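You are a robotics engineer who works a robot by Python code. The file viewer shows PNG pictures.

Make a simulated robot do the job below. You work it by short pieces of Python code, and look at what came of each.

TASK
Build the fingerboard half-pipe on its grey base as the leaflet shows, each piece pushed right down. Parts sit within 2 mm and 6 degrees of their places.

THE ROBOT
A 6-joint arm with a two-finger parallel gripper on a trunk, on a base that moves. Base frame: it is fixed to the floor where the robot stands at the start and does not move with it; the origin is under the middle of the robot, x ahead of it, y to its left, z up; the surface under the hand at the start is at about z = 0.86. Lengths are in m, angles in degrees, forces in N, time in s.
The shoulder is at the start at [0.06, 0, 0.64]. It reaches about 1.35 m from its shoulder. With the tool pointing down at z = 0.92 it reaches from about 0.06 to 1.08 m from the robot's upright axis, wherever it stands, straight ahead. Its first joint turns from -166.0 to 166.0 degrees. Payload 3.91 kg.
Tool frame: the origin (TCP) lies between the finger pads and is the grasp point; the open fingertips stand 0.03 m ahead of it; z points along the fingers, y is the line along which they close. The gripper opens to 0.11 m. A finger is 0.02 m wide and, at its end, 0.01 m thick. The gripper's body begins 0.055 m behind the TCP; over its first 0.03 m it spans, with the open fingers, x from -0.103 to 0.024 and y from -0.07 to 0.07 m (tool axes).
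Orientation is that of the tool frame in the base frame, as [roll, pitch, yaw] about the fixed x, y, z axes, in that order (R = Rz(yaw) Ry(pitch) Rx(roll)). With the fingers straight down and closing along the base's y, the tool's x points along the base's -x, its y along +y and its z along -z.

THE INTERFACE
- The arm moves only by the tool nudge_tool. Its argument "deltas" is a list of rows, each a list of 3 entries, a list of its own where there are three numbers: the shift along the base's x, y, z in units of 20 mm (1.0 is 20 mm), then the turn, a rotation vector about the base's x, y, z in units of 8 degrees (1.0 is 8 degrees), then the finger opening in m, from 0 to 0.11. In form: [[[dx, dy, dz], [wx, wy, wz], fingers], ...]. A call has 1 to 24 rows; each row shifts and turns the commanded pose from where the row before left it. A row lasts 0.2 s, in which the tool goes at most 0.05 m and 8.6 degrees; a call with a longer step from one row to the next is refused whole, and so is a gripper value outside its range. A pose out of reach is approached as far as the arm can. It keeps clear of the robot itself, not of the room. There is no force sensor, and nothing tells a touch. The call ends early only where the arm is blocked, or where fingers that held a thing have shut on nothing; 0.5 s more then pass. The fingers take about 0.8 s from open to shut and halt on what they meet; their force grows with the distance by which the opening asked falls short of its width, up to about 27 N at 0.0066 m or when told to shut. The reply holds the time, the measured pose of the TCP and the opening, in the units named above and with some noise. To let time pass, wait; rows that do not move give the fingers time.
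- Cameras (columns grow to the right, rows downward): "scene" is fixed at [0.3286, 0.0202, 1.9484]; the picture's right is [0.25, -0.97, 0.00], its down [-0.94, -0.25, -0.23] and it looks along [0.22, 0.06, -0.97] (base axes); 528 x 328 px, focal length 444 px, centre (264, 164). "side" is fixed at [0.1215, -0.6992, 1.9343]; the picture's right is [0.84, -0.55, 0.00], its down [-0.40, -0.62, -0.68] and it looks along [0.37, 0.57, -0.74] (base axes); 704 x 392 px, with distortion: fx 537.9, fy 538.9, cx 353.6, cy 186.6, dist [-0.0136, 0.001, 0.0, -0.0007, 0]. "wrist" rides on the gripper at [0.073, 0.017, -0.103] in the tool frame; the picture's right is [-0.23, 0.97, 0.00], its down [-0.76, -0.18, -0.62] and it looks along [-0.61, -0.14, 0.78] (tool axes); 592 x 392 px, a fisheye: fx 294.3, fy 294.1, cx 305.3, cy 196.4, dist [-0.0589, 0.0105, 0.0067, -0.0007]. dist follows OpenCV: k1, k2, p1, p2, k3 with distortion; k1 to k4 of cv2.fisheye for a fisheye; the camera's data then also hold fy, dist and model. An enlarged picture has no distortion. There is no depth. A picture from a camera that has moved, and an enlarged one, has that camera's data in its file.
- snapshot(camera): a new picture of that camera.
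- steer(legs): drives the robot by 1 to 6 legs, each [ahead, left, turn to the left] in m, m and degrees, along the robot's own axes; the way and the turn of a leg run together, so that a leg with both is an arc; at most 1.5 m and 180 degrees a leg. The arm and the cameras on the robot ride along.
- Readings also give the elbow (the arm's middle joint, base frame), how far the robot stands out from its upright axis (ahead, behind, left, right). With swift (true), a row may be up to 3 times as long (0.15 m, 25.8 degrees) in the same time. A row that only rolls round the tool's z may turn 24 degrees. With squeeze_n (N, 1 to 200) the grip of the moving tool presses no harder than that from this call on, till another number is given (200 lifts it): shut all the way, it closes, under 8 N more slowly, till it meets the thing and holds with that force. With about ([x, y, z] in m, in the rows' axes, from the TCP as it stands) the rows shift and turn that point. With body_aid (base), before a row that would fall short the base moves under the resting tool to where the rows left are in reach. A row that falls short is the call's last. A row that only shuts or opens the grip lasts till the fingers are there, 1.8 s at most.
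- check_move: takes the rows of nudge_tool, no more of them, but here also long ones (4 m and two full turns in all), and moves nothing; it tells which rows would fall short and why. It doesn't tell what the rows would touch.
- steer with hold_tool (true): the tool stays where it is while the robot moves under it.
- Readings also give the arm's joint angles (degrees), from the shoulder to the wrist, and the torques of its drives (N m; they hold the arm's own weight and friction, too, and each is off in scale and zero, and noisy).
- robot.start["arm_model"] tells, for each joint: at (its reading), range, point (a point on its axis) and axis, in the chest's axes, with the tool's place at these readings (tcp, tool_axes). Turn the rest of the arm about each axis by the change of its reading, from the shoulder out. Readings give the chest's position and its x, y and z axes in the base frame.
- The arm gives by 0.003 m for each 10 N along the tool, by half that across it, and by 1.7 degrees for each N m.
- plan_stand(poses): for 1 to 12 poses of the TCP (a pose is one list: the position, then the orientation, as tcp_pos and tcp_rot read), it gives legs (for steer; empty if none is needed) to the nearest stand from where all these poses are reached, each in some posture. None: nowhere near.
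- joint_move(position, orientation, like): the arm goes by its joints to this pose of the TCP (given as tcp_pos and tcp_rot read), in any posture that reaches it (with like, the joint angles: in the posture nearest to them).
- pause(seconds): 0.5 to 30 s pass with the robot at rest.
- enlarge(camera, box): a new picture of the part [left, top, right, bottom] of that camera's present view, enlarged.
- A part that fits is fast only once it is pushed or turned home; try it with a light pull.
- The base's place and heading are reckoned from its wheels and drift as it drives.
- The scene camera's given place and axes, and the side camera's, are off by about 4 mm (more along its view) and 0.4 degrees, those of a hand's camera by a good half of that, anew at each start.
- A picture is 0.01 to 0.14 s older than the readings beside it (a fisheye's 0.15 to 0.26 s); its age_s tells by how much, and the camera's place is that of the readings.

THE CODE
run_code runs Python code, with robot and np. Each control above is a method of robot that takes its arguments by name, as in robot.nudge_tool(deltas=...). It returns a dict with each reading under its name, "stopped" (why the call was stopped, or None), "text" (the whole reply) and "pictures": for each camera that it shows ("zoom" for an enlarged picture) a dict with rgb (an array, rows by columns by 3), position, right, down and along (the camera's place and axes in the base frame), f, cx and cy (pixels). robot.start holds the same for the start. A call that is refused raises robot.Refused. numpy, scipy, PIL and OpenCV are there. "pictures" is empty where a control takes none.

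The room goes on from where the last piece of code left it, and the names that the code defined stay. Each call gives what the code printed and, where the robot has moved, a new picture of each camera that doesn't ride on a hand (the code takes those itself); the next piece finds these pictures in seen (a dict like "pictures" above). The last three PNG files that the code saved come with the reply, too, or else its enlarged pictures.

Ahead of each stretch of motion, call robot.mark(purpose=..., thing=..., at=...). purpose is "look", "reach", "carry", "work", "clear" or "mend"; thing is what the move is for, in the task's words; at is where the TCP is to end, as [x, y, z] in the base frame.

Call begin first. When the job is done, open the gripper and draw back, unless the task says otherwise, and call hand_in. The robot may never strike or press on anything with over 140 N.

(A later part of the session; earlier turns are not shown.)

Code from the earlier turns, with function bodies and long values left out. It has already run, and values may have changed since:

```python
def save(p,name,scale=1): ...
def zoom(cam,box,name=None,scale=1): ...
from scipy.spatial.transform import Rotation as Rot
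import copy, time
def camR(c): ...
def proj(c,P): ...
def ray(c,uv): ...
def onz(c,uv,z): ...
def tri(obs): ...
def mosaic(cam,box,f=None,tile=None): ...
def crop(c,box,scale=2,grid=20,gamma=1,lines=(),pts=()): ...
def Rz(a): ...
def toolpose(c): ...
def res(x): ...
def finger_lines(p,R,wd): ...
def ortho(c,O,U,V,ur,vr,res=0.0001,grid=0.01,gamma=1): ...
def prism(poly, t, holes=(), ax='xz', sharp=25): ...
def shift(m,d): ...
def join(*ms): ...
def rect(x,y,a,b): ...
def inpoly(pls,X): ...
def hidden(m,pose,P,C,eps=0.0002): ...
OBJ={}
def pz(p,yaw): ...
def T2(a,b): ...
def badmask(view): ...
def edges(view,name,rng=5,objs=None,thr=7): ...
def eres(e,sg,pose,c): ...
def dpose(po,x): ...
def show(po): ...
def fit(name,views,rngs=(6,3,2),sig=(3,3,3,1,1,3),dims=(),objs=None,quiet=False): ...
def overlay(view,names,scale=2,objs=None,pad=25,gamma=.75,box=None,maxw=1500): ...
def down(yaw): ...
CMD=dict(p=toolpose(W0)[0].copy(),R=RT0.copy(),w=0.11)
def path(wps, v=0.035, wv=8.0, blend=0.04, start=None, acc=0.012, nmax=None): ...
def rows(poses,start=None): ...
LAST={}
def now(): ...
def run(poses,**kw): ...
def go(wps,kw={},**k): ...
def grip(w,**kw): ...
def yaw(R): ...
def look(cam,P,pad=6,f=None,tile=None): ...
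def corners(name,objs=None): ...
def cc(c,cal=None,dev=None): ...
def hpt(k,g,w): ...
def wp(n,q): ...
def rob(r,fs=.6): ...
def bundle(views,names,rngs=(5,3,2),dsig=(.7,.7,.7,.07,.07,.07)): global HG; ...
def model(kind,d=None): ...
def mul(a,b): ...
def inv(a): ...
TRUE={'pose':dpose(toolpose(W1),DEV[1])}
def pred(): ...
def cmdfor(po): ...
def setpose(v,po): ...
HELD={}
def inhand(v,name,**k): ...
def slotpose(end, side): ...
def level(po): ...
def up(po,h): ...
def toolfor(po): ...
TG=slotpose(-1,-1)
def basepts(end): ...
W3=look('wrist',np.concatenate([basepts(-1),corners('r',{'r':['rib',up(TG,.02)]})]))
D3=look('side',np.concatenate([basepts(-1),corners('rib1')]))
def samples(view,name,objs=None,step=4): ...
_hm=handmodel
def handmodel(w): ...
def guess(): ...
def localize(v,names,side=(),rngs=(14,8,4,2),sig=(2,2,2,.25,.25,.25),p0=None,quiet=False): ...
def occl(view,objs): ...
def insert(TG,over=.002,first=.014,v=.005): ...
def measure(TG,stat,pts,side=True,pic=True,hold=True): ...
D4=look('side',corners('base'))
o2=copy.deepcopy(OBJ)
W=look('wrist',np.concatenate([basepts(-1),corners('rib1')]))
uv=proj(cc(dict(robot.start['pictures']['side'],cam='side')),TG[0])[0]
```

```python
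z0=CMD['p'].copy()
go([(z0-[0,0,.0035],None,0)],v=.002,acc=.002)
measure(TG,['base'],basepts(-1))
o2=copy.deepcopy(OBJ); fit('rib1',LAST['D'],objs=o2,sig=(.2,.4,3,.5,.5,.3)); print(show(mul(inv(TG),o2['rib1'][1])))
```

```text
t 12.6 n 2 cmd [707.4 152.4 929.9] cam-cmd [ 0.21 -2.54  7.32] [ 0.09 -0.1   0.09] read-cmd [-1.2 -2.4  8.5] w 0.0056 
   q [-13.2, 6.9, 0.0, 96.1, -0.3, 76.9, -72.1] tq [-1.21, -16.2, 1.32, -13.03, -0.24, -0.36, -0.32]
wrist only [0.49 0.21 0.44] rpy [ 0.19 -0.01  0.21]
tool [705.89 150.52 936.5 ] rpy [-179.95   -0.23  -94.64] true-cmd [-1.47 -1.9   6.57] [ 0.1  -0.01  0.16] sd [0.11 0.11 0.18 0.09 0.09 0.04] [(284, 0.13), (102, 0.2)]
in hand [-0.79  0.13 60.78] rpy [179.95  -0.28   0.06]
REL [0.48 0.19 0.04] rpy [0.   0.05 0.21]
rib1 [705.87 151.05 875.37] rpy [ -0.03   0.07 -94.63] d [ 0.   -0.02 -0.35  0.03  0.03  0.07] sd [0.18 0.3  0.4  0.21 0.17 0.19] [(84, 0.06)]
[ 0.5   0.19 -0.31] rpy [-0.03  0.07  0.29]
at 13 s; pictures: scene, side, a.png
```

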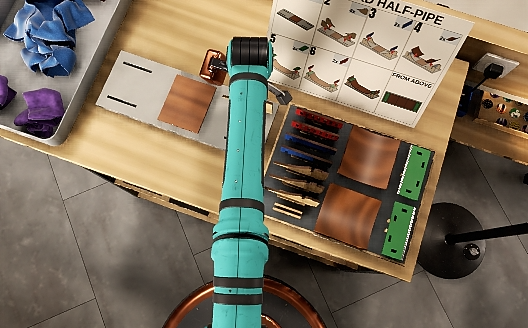

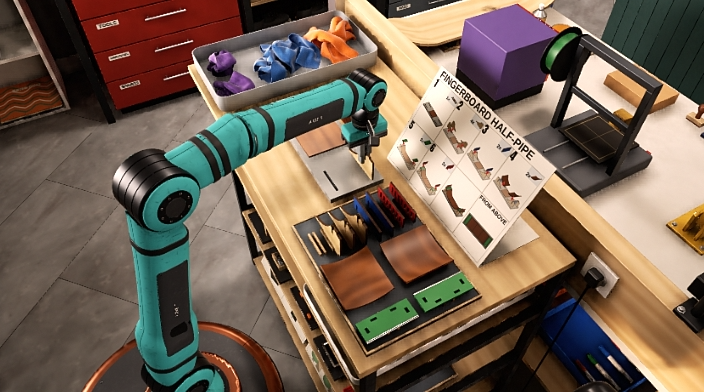

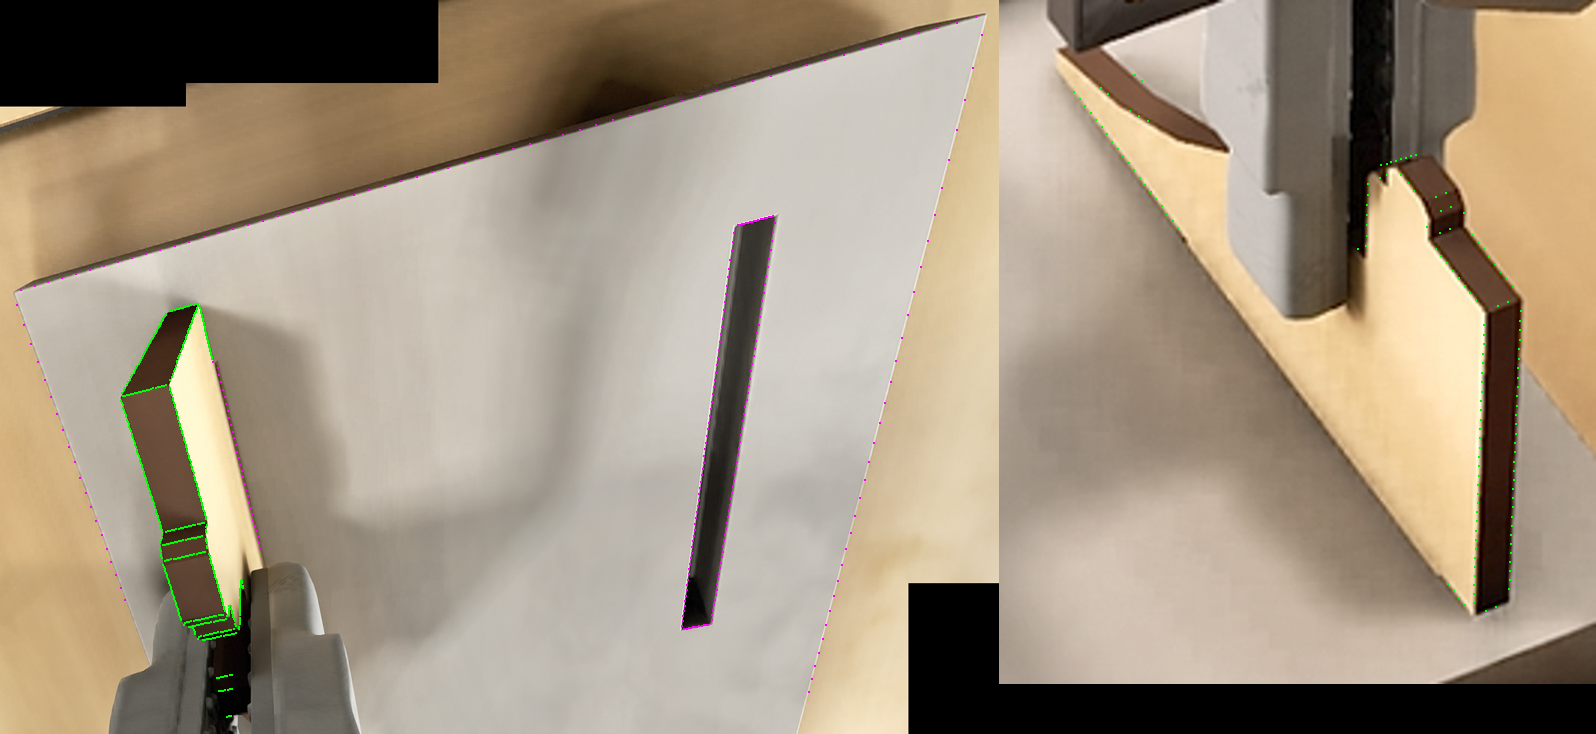

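```python
robot.mark(purpose='work',thing='first side rib, light pull',at=toolfor(TG)[0].tolist())
go([(z0+[0,0,.003+.002],None,0)],v=.004,acc=.004)
measure(TG,['base'],basepts(-1))
o2=copy.deepcopy(OBJ); fit('rib1',LAST['D'],objs=o2,sig=(.2,.4,3,.5,.5,.3)); print(show(mul(inv(TG),o2['rib1'][1])))
```

```text
t 13.5 n 3 cmd [707.4 152.4 938.4] cam-cmd [-1.09 -1.85  1.02] [0.04 0.   0.02] read-cmd [-0.3 -1.9  2.4] w 0.0056 
   q [-13.2, 6.8, 0.0, 95.8, -0.3, 77.3, -72.1] tq [-1.71, -21.77, 0.37, -20.93, -0.34, -0.47, -0.28]
wrist only [0.36 0.19 1.85] rpy [0.05 0.   0.16]
tool [706.16 150.62 938.27] rpy [180.    -0.25 -94.74] true-cmd [-1.2  -1.79 -0.15] [0.08 0.05 0.06] sd [0.11 0.11 0.15 0.09 0.08 0.04] [(262, 0.1), (102, 0.18)]
in hand [-0.8   0.19 60.75] rpy [179.93  -0.27   0.01]
REL [0.36 0.32 1.84] rpy [-0.07  0.02  0.16]
rib1 [706.   151.22 877.68] rpy [ -0.14   0.03 -94.74] d [-0.01  0.04  0.16  0.01  0.07  0.01] sd [0.17 0.29 0.37 0.2  0.16 0.15] [(101, 0.09)]
[0.33 0.31 2.  ] rpy [-0.14  0.03  0.17]
at 14 s; pictures: scene, side, a.png
```

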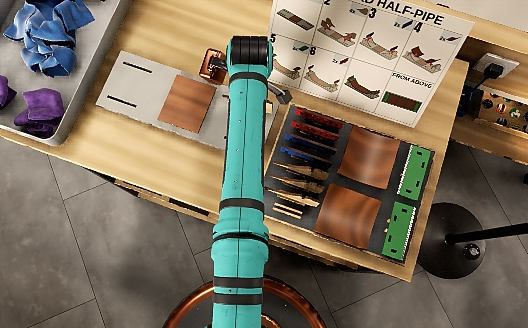

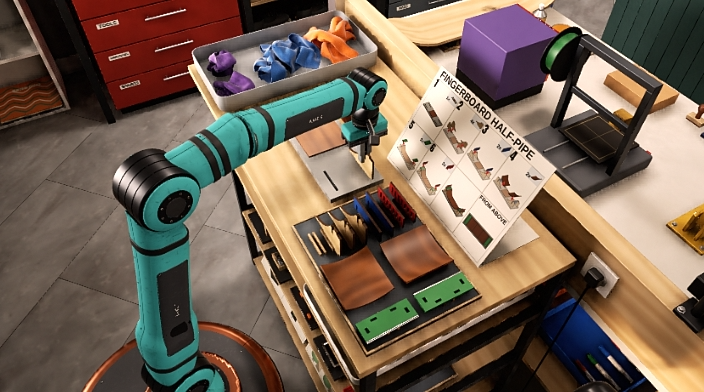

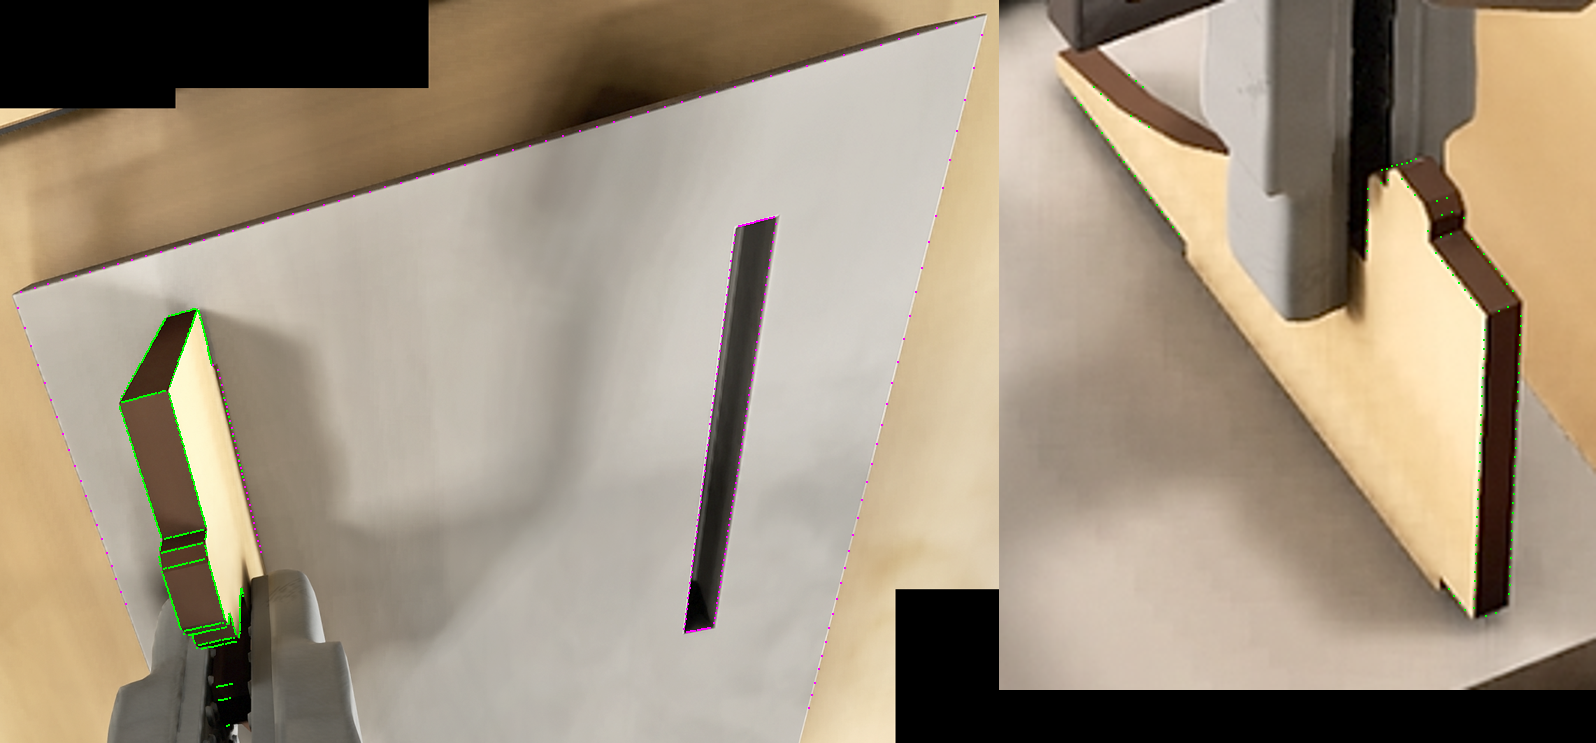

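```python
def hold(n=1): return [(CMD['p'],CMD['R'],CMD['w'])]*n
def chain(*segs):
    ps=[]; st=dict(CMD)
    for s_ in segs:
        if isinstance(s_,int): ps+=[(st['p'],st['R'],st['w'])]*s_
        elif isinstance(s_,float): ps+=[(st['p'],st['R'],s_)]
        else: ps+=path(s_[0],start=st,**s_[1])
        st=dict(p=ps[-1][0],R=ps[-1][1],w=ps[-1][2])
    return ps
def at(TG,h): return (*cmdfor(toolfor(up(TG,h))),None)
FREE=copy.deepcopy(TRUE)
robot.mark(purpose='work',thing='first side rib, pressed home again',at=toolfor(TG)[0].tolist())
run(chain(([at(TG,.013)],dict(v=.006,acc=.006)),1,([at(TG,-.009)],dict(v=.005,acc=.005)),3))
measure(TG,['base'],basepts(-1))
def sidefit(TG,sig=(.2,.4,3,.5,.5,.3)):
    o2=copy.deepcopy(OBJ); fit(HELD['n'],LAST['D'],objs=o2,sig=sig,quiet=True); print('side only',show(mul(inv(TG),o2[HELD['n']][1])))
sidefit(TG)
```

```text
t 15.8 n 11 cmd [707.  152.8 927.6] cam-cmd [-0.34 -2.85  9.41] [-0.   -0.01 -0.17] read-cmd [-1.  -3.6 10.3] w 0.0057 
   q [-13.2, 6.9, 0.0, 96.1, -0.5, 76.8, -71.5] tq [-1.06, -12.98, 1.08, -10.94, 0.03, -0.27, -0.22]
wrist only [ 0.45 -0.16  0.3 ] rpy [ 0.31 -0.02 -0.12]
tool [705.4  150.64 936.37] rpy [-179.81   -0.37  -95.13] true-cmd [-1.6  -2.19  8.78] [-0.03 -0.06 -0.16] sd [0.11 0.11 0.17 0.09 0.09 0.03] [(284, 0.13), (102, 0.19)]
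in hand [-0.88  0.11 60.61] rpy [-180.     -0.39   -0.09]
REL [ 0.46 -0.16  0.07] rpy [ 0.19  0.02 -0.12]
side only [ 0.45 -0.16 -0.32] rpy [ 0.09  0.09 -0.07]
at 16 s; pictures: scene, side, a.png
```

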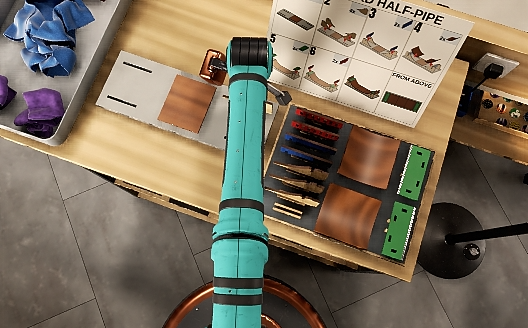

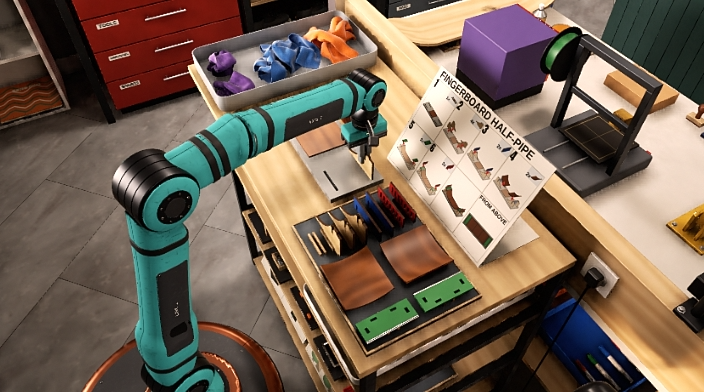

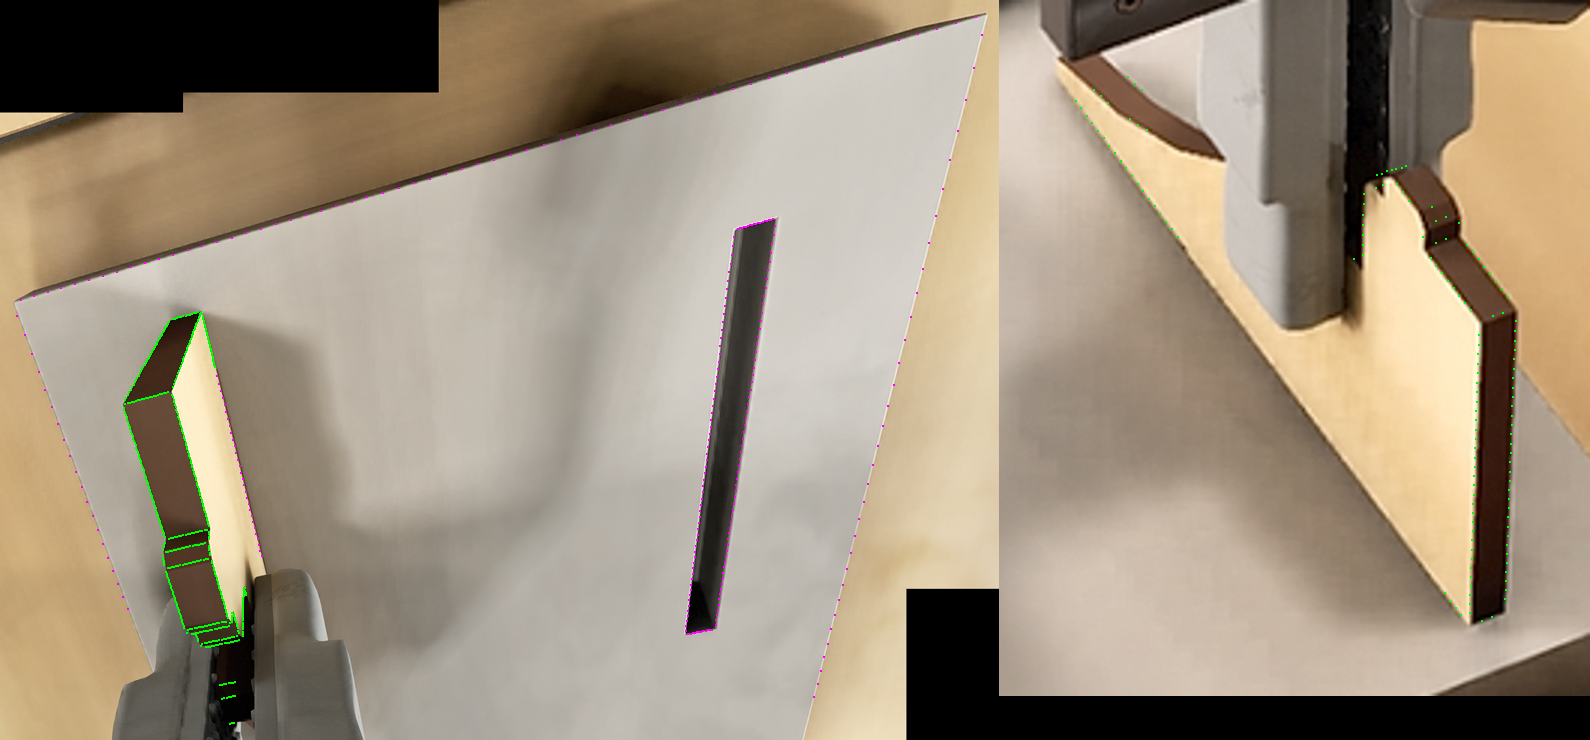

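```python
TRUE.update(FREE)
robot.mark(purpose='work',thing='first side rib, light pull',at=toolfor(TG)[0].tolist())
run(chain(([at(TG,.001)],dict(v=.004,acc=.004)),1))
measure(TG,['base'],basepts(-1)); sidefit(TG)
```

```text
t 17.1 n 4 cmd [707.  152.9 937.5] cam-cmd [-0.99 -0.26  1.74] [ 0.11  0.18 -0.02] read-cmd [ 0.3 -3.3  2.2] w 0.0057 
   q [-13.2, 6.9, 0.0, 95.8, -0.4, 77.4, -71.6] tq [-0.19, -22.9, 1.15, -21.39, -0.41, -0.57, -0.25]
wrist only [-0.28  0.31  1.88] rpy [-0.05 -0.03  0.04]
tool [706.42 151.3  937.62] rpy [179.82  -0.37 -95.06] true-cmd [-0.58 -1.58  0.17] [0.11 0.23 0.  ] sd [0.11 0.11 0.17 0.09 0.09 0.04] [(286, 0.13), (106, 0.2)]
in hand [-0.88  0.2  60.45] rpy [179.93  -0.4   -0.19]
REL [-0.28  0.32  1.49] rpy [-0.25  0.03  0.04]
side only [-0.23  0.35  1.24] rpy [-0.27  0.1   0.04]
at 17 s; pictures: scene, side, a.png
```

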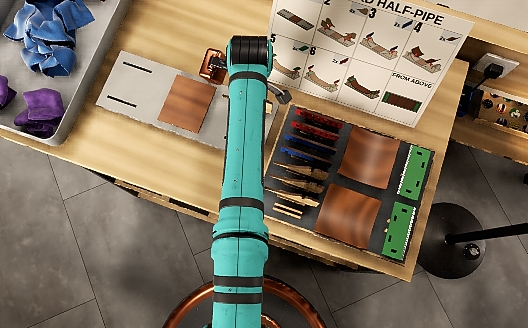

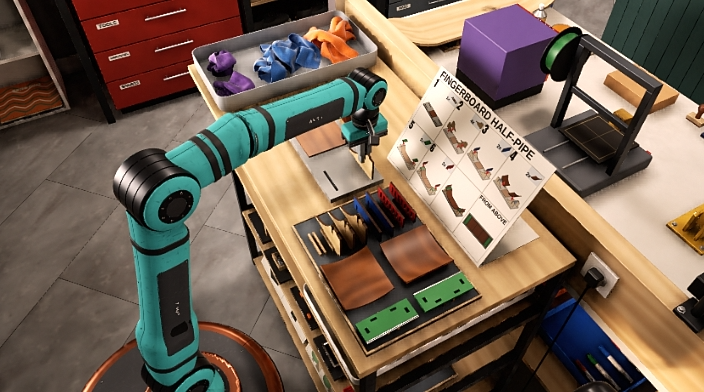

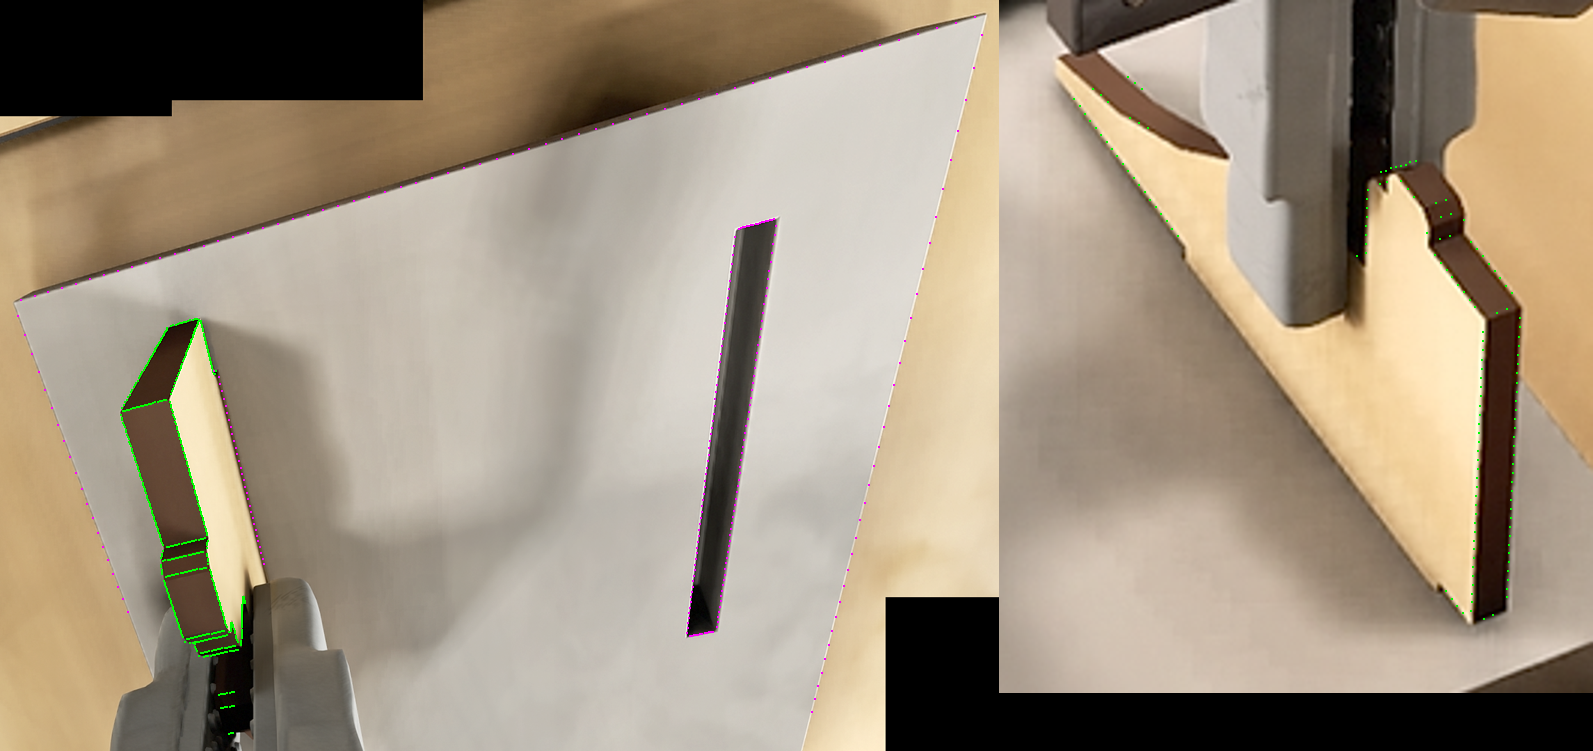

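```python
robot.mark(purpose='work',thing='first side rib, pushed right down',at=toolfor(TG)[0].tolist())
run(chain(([at(TG,-.002)],dict(v=.004,acc=.004))))
def release(TG,thing,w=.02,h=.05):
    OBJ[HELD['n']][1]=TG; HELD.clear()
    robot.mark(purpose='clear',thing=thing,at=(CMD['p']+[0,0,h]).tolist())
    run(chain(w,([(CMD['p']+[0,0,h],None,None)],dict(v=.025,acc=.0125))))
release(TG,'first side rib')
OFFT=np.array([-1.1,-1.8,1.2])/1000; ROFFT=Rot.from_rotvec(np.radians([.15,.15,0])).as_matrix()
def pick(G,thing,zc,w=.02,off=OFFT,v=.035,**kw):
    cp,cR=G[0]-off,ROFFT.T@G[1]; p=CMD['p']
    robot.mark(purpose='reach',thing=thing,at=G[0].tolist())
    ps=chain(([(np.r_[p[:2],max(zc,p[2]+.005)],None,None),(np.r_[cp[:2],zc],cR,w),(cp,cR,w)],dict(v=v,blend=[.03,.035],acc=.012)),0.)
    run(ps,**kw); TRUE.update(pose=G,cmd=dict(CMD))
p,R=OBJ['rib2'][1]; G=(p+R@np.array([.001,0,.061]),down(yaw(R)))
pick(G,'second side rib',1.025)
W=look('wrist',np.concatenate([corners(n) for n in('rib2','rib4')]))
localize(W,['rib3','rib4']); inhand(W,'rib2',rngs=(8,4,2)); save(overlay(W,['rib2','rib3','rib4'],maxw=800),'a.png')
```

```text
t 17.6 n 1 cmd [706.4 152.7 934. ] cam-cmd [-1.37 -1.98  3.99] [ 0.15  0.28 -0.01] read-cmd [ 0.7 -2.5  3.7] w 0.0057 
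   q [-13.2, 6.9, 0.0, 96.0, -0.4, 77.1, -71.6] tq [-0.9, -20.72, 0.89, -18.56, 0.39, -0.53, -0.36]
t 19.1 n 4 cmd [706.4 152.7 984. ] cam-cmd [-0.8  -2.49  1.91] [ 0.32 -0.24 -0.05] read-cmd [ 0.1 -3.5  3.4] w 0.0195 
   q [-13.2, 6.1, 0.0, 91.8, -0.4, 81.6, -71.6] tq [-0.93, -21.86, 0.95, -20.78, -0.24, -0.2, -0.14]
t 22.5 n 14 cmd [505.3 -12.  936.4] cam-cmd [-1.38 -3.09  1.86] [ 0.08 -0.07 -0.09] read-cmd [-1.7 -4.6  3.4] w 0.0055 
   q [2.0, -14.3, 0.0, 117.4, -0.1, 76.5, -87.4] tq [-0.92, -6.41, 0.53, -20.41, -0.27, -0.34, -0.23]
tool [504.17 -15.71 938.9 ] rpy [-179.84   -0.01  -94.59] true-cmd [-1.14 -3.71  2.46] [ 0.13 -0.01 -0.06] sd [0.05 0.05 0.09 0.04 0.05 0.04] [(423, 0.12), (617, 0.16)]
rib2 [504.37 -13.15 876.92] rpy [ -0.03   0.14 -94.61] d [ 0.22 -0.4   0.28  0.1  -0.11 -0.08] sd [0.03 0.03 0.14 0.03 0.02 0.04] [(346, 0.13)]
in hand [-2.58  0.17 61.98] rpy [179.81  -0.15   0.02]
at 23 s; pictures: scene, side, a.png
```

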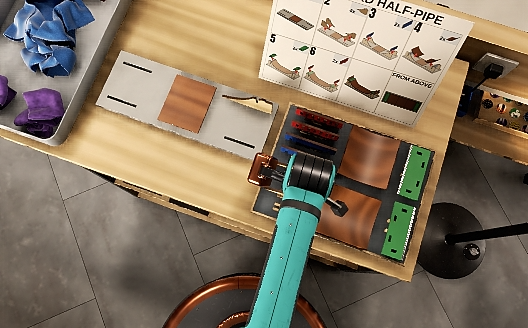

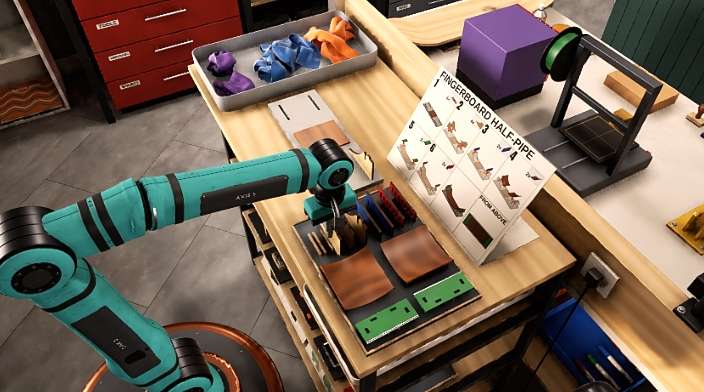

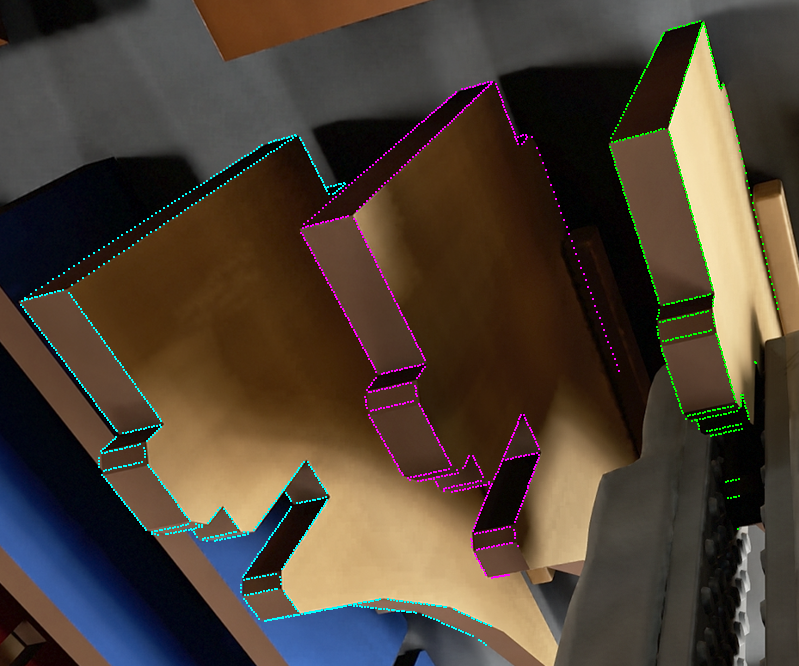

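```python
def carry(TG,thing,lift=.11,h=.02,off=None,v=.035,blend=(.05,.05)):
    cp,cR=cmdfor(toolfor(up(TG,h))); p=CMD['p']
    if off is not None: cp=cp+np.array(off)/1000
    robot.mark(purpose='carry',thing=thing,at=toolfor(TG)[0].tolist()); z=max(p[2]+lift,cp[2]+.03)
    run(chain(([(np.r_[p[:2],z],None,0.),(np.r_[cp[:2],z],cR,0.),(cp,cR,0.)],dict(v=v,blend=list(blend))),1))
TG=slotpose(-1,1); carry(TG,'second side rib',lift=.09)
measure(TG,['base'],basepts(-1))
o2=copy.deepcopy(OBJ); fit('rib1',[LAST['W'],look('side',corners('rib1'))],objs=o2); print(show(mul(inv(slotpose(-1,-1)),o2['rib1'][1])))
```

```text
t 25.5 n 13 cmd [606.8 161.5 955.2] cam-cmd [-0.49 -3.72  0.35] [ 0.2  -0.01  0.13] read-cmd [ 1.2 -4.5  1.3] w 0.0055 
   q [-16.2, -2.4, 0.0, 104.6, -0.2, 77.5, -69.2] tq [-0.58, -15.62, 0.31, -19.87, -0.11, -0.36, -0.2]
wrist only [-0.71  0.6  17.18] rpy [-0.09  0.2   0.37]
tool [606.94 157.91 954.98] rpy [179.77   0.19 -94.56] true-cmd [ 0.1  -3.54 -0.22] [0.51 0.38 0.27] sd [0.12 0.18 0.19 0.13 0.08 0.04] [(198, 0.24), (121, 0.42)]
in hand [-2.59  0.17 61.93] rpy [179.94  -0.16  -0.03]
REL [-0.66  0.76 17.39] rpy [-0.28  0.35  0.38]
rib1 [706.   151.69 874.11] rpy [ -0.65   0.18 -94.97] d [ 0.28  0.12 -1.57  0.23  0.63 -0.05] sd [0.07 0.03 0.05 0.03 0.06 0.05] [(637, 0.18), (118, 0.77)]
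[-0.14  0.27 -1.57] rpy [-0.65  0.18 -0.06]
at 26 s; pictures: scene, side, a.png
```

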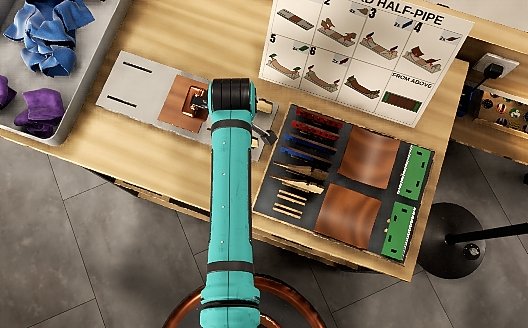

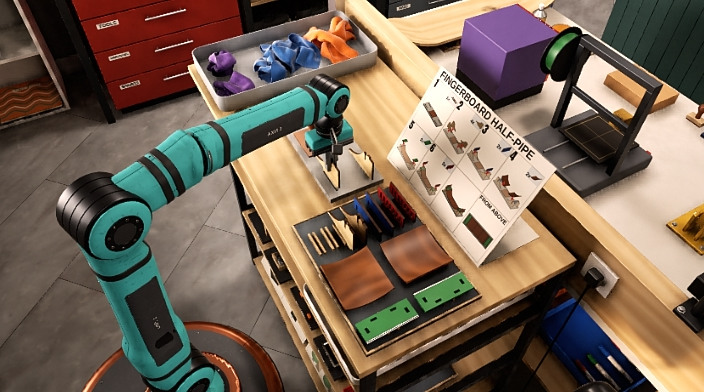

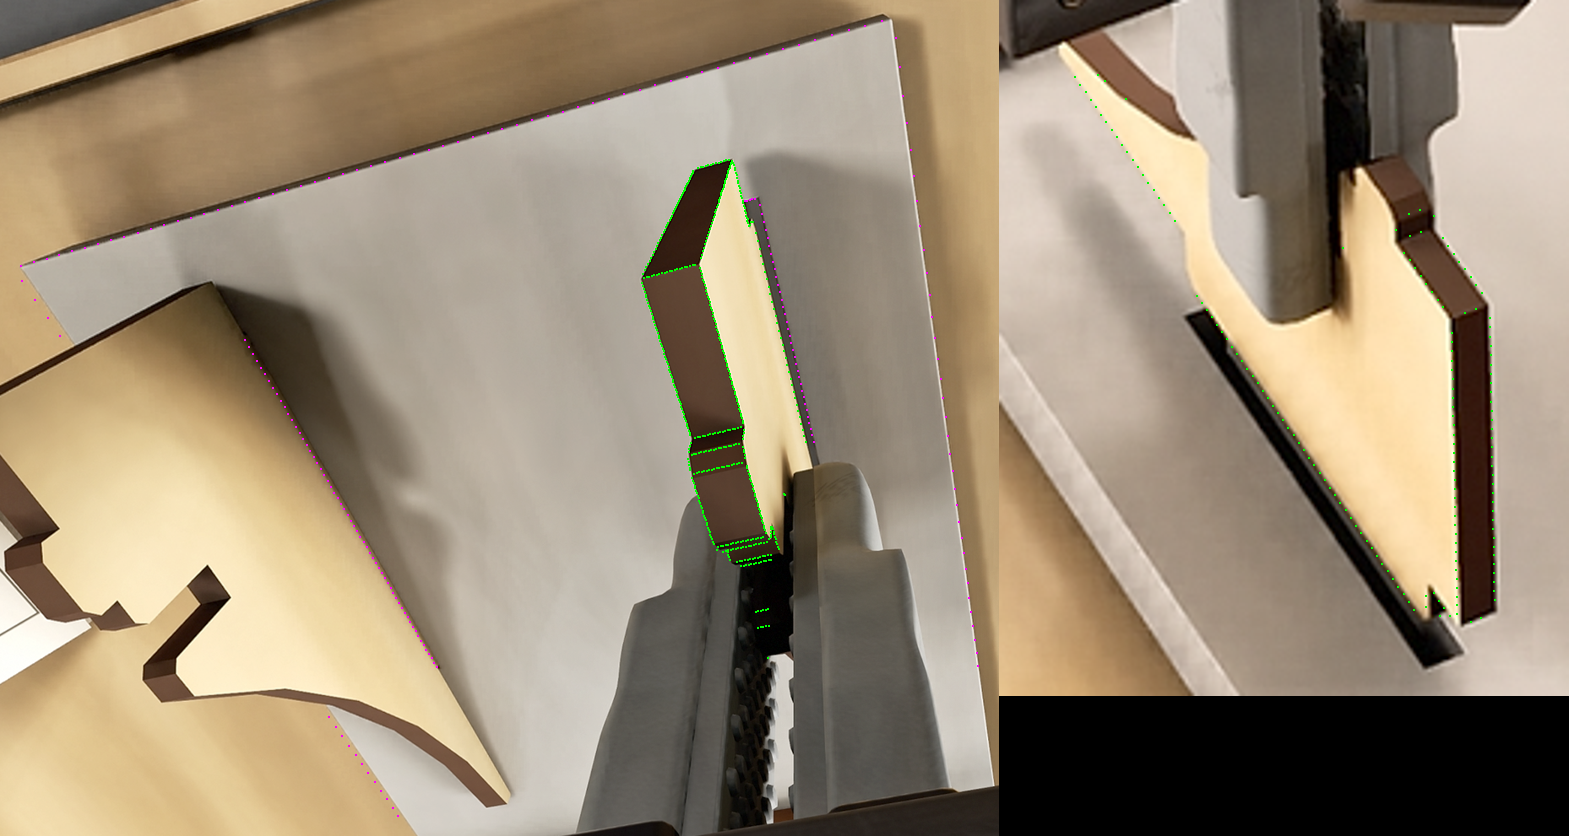

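```python
FILLED=[(-1,-1)]
_samples=samples
def samples(view,name,objs=None,step=4):
    I,T,uv,tg=_samples(view,name,objs,step)
    if name=='base' and len(I):
        m=model('base')['segs'].mean(1); ok=np.ones(len(I),bool)
        for a,b in FILLED: ok&=~((abs(m[I,0]-a*.16)<.045)&(abs(m[I,1]-b*.05)<.006))
        return I[ok],T[ok],uv[ok],tg[ok]
    return I,T,uv,tg
def score(v,names):
    c=cc(v); t=0
    for n in names:
        e=edges(v,n,4); r=eres(e,model(OBJ[n][0])['segs'],OBJ[n][1],c); t+=np.exp(-.5*r**2).sum()
    return t
def locbest(v,names,starts=((0,0,0),(0,0,2.),(0,0,-2.))):
    g=guess(); best=None
    for d in starts:
        po=localize(v,names,p0=(g[0]+np.array(d)/1000,g[1]),quiet=True); sc=score(v,names)
        if best is None or sc>best[0]: best=(sc,po)
    return localize(v,names,p0=best[1],rngs=(2,),quiet=True)
def measure(TG,stat,pts=None,side=True,pic=True):
    n=HELD['n']; OBJ[n][1]=mul(guess(),HELD['rel'])
    if pts is None: W,D=LAST['W'],LAST['D']
    else: W=look('wrist',np.concatenate([pts,corners(n)])); D=[look('side',corners(n))] if side else []
    LAST.update(W=W,D=D)
    locbest(W,stat); fit(n,[W],rngs=(8,4,2),sig=(2,2,2,.5,1,1),quiet=True); HELD['rel']=mul(inv(TRUE['pose']),OBJ[n][1])
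    print('wrist only',show(mul(inv(TG),OBJ[n][1])))
    localize(W,stat,D,rngs=(4,2),p0=TRUE['pose']); print('in hand',show(HELD['rel'])); print('REL',show(mul(inv(TG),OBJ[n][1])))
    if pic:
        a=overlay(W,[n]+stat,maxw=1000)
        if D:
            b=overlay(D[0],[n],3,maxw=700); h=max(len(a),len(b)); a=np.hstack([np.pad(q,((0,h-len(q)),(0,0),(0,0))) for q in(a,b)])
        save(a,'a.png')
    return mul(inv(TG),OBJ[n][1])
measure(TG,['base'])
fit('rib1',[LAST['W'],look('side',corners('rib1'))]); print(show(mul(inv(slotpose(-1,-1)),OBJ['rib1'][1])))
```

```text
wrist only [-0.61  0.7  18.98] rpy [-0.19  0.13  0.38]
tool [606.57 157.76 955.8 ] rpy [-179.96    0.25  -94.53] true-cmd [-0.27 -3.7   0.6 ] [0.54 0.11 0.31] sd [0.11 0.18 0.22 0.13 0.08 0.05] [(148, 0.13), (121, 0.25)]
in hand [-2.59  0.17 61.94] rpy [179.94  -0.16  -0.03]
REL [-0.54  0.69 18.2 ] rpy [-0.02  0.41  0.42]
rib1 [706.03 151.62 875.41] rpy [ -0.36   0.22 -94.97] d [ 0.31  0.06 -0.27  0.25  0.34 -0.05] sd [0.07 0.03 0.05 0.03 0.06 0.05] [(682, 0.23), (132, 0.41)]
[-0.08  0.3  -0.27] rpy [-0.36  0.22 -0.05]
at 26 s; pictures: a.png
```

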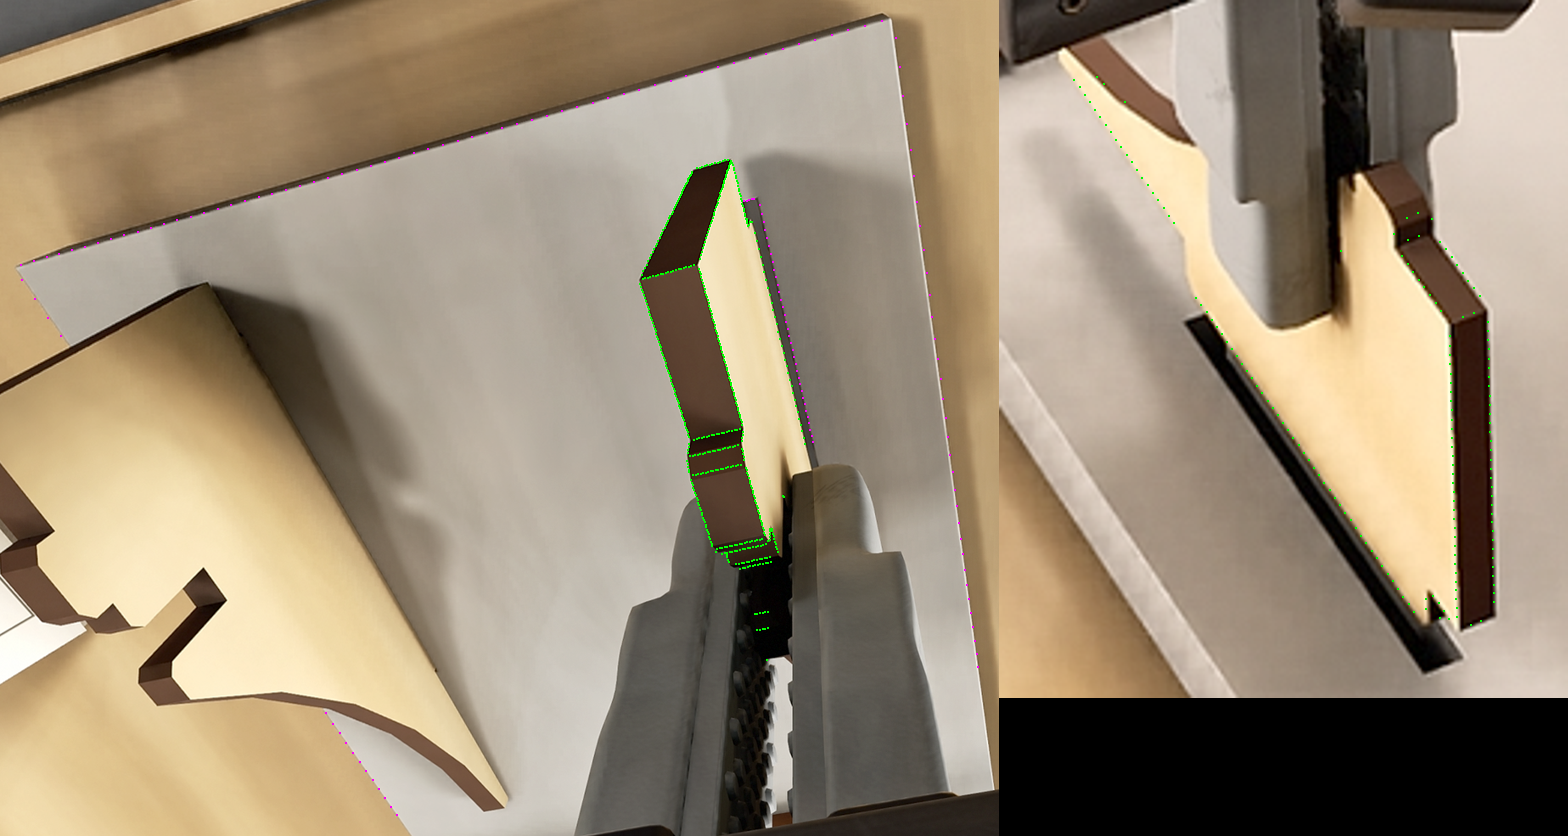

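```python
FREE=copy.deepcopy(TRUE)
robot.mark(purpose='work',thing='second side rib, pushed into its slot',at=toolfor(TG)[0].tolist())
run(chain(([at(TG,.0135)],dict(v=.005,acc=.005)),([at(TG,.006)],dict(v=.004,acc=.004))))
r=measure(TG,['base'],basepts(-1)); sidefit(TG,(1,1,3,.5,.5,.5))
```

```text
t 26.6 n 3 cmd [606.1 161.4 943. ] cam-cmd [-0.83 -1.84  1.25] [ 0.09 -0.18  0.27] read-cmd [-0.1 -4.4  2.4] w 0.0055 
   q [-16.5, -2.4, 0.0, 105.8, -0.8, 76.3, -68.3] tq [-0.92, -15.86, 1.52, -20.09, -0.05, -0.13, -0.19]
wrist only [-0.14 -0.33  7.06] rpy [ 0.56 -0.37 -0.02]
tool [604.95 158.07 944.25] rpy [-179.46   -0.28  -95.03] true-cmd [-1.17 -3.35  1.22] [ 0.38 -0.36  0.23] sd [0.11 0.17 0.25 0.15 0.08 0.04] [(137, 0.14), (81, 0.2)]
in hand [-2.57  0.09 61.96] rpy [-179.96   -0.15   -0.12]
REL [-0.12 -0.32  6.6 ] rpy [ 0.58 -0.13  0.  ]
side only [-0.14 -0.36  6.04] rpy [ 0.41 -0.17  0.07]
at 27 s; pictures: scene, side, a.png
```

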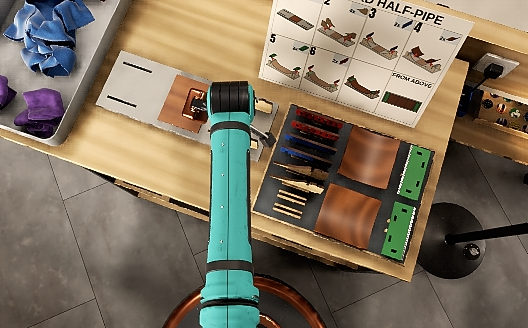

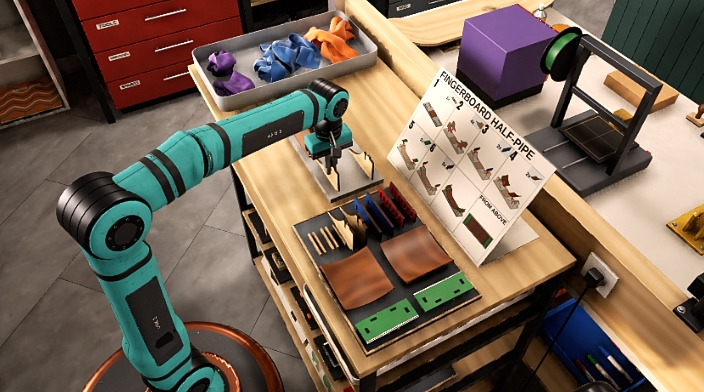

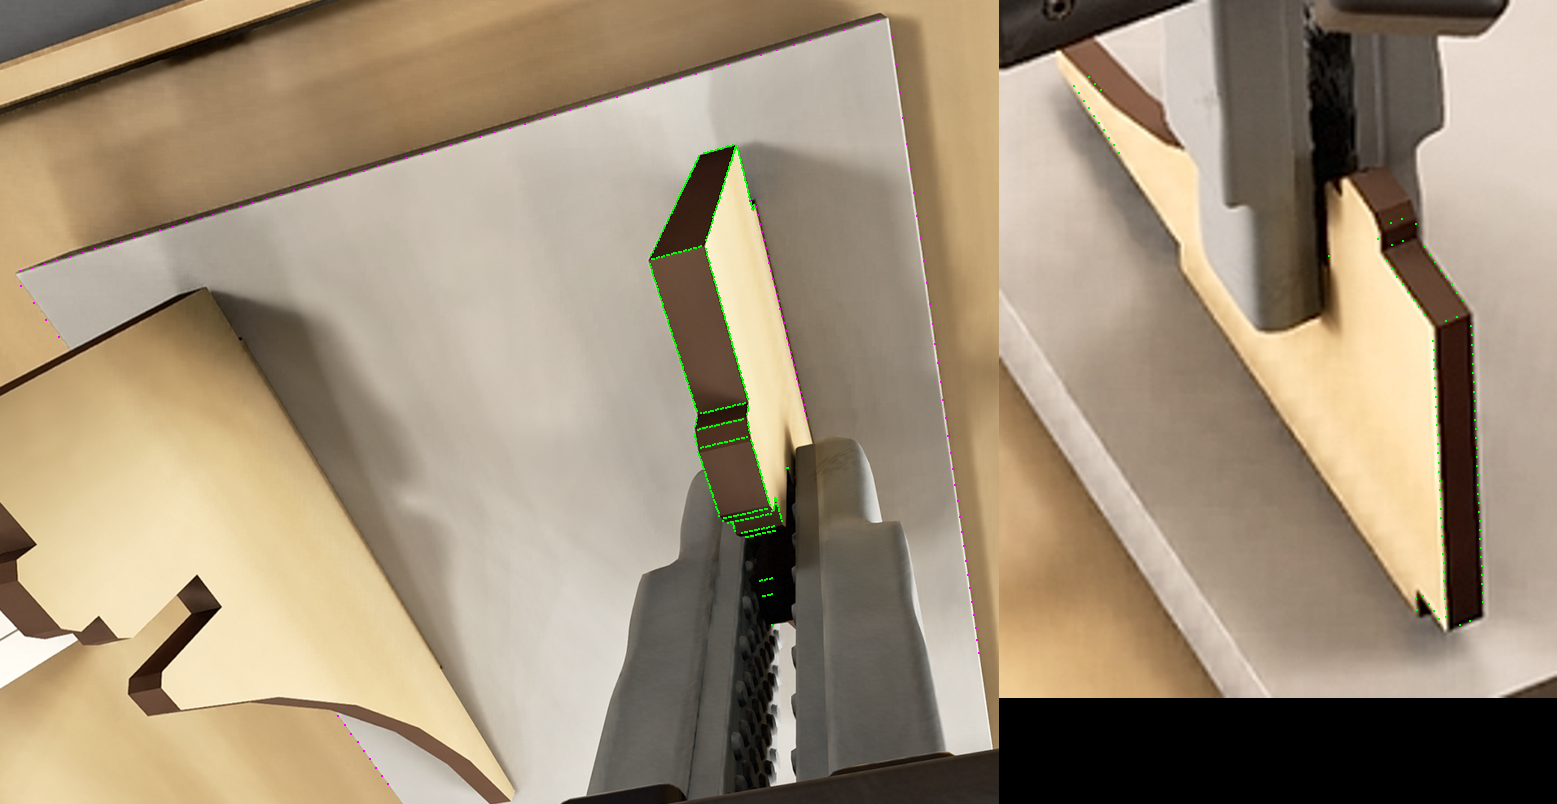

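```python
def home(TG,stat,pts,over=.004):
    run(chain(([at(TG,-over)],dict(v=.005,acc=.005)),1))
    r=measure(TG,stat,pts); sidefit(TG); return r
r=home(TG,['base'],basepts(-1))
assert r[0][2]<.0008
FILLED.append((-1,1))
def release(TG,thing,w=.02,h=.05):
    n=HELD['n']; OBJ[n][1]=TG; HELD.clear()
    robot.mark(purpose='clear',thing=thing,at=(CMD['p']+[0,0,h]).tolist())
    run(chain(([(CMD['p']+[0,0,.003],None,None)],dict(v=.01,acc=.01)),w,([(CMD['p']+[0,0,h],None,None)],dict(v=.025,acc=.0125))))
release(TG,'second side rib',h=.055)
OFFT=np.array([-1.1,-3.7,2.3])/1000
p,R=OBJ['rib3'][1]; G=(p+R@np.array([.001,0,.061]),down(yaw(R)))
pick(G,'third side rib',1.02,off=OFFT)
W=look('wrist',np.concatenate([corners(n) for n in('rib3','brace2')]))
locbest(W,['rib4','brace1','brace2']);localize(W,['rib4','brace1','brace2'],p0=TRUE['pose'],rngs=(2,)); inhand(W,'rib3',rngs=(8,4,2)); save(overlay(W,['rib3','rib4'],maxw=700),'b.png')
```

```text
t 27.4 n 4 cmd [607.  161.1 932.4] cam-cmd [-0.93 -4.37  4.91] [ 0.26 -0.32  0.05] read-cmd [-1.7 -3.9  6.1] w 0.0055 
   q [-16.2, -2.1, 0.0, 106.1, -0.3, 76.1, -68.5] tq [-1.57, -11.18, 0.62, -14.26, 0.2, -0.17, -0.42]
wrist only [-0.37  0.01 -0.11] rpy [ 0.22  0.09 -0.33]
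tool [605.86 157.86 937.91] rpy [179.89  -0.09 -95.21] true-cmd [-1.17 -3.22  5.49] [ 0.45 -0.3   0.05] sd [0.1  0.15 0.21 0.14 0.08 0.04] [(135, 0.14), (76, 0.19)]
in hand [-2.7  -0.03 61.94] rpy [-179.89   -0.28    0.  ]
REL [-0.32  0.04  0.29] rpy [-0.    0.19 -0.3 ]
side only [-0.31  0.05 -0.03] rpy [-0.13  0.19 -0.28]
t 29.3 n 6 cmd [607.  161.1 987.4] cam-cmd [-0.34 -2.3   2.6 ] [ 0.35 -0.26  0.04] read-cmd [-2.  -1.9  3.1] w 0.0203 
   q [-16.4, -2.7, 0.0, 101.4, -0.2, 81.5, -68.4] tq [-1.77, -15.32, 0.88, -20.61, -0.3, -0.33, -0.2]
t 33.1 n 11 cmd [539.3 -12.8 935.2] cam-cmd [-1.05 -3.1   1.93] [ 0.26 -0.09 -0.24] read-cmd [-1.7 -4.3  3.1] w 0.0057 
   q [2.0, -11.0, 0.0, 114.8, 0.0, 75.8, -87.3] tq [-2.28, -10.17, 1.09, -18.88, 0.04, -0.12, -0.24]
tool [537.32 -16.36 937.  ] rpy [-179.88    0.14  -94.68] true-cmd [-1.94 -3.55  1.8 ] [ 0.28  0.02 -0.19] sd [0.06 0.04 0.1  0.03 0.03 0.02] [(498, 0.14), (171, 0.06), (283, 0.07)]
rib3 [537.53 -15.47 876.71] rpy [  0.21   0.01 -94.57] d [-0.6   0.02  0.2  -0.03 -0.31 -0.08] sd [0.04 0.03 0.12 0.03 0.02 0.04] [(351, 0.17)]
in hand [-0.76 -0.01 60.3 ] rpy [-179.91    0.13   -0.11]
at 33 s; pictures: scene, side, a.png, b.png
```

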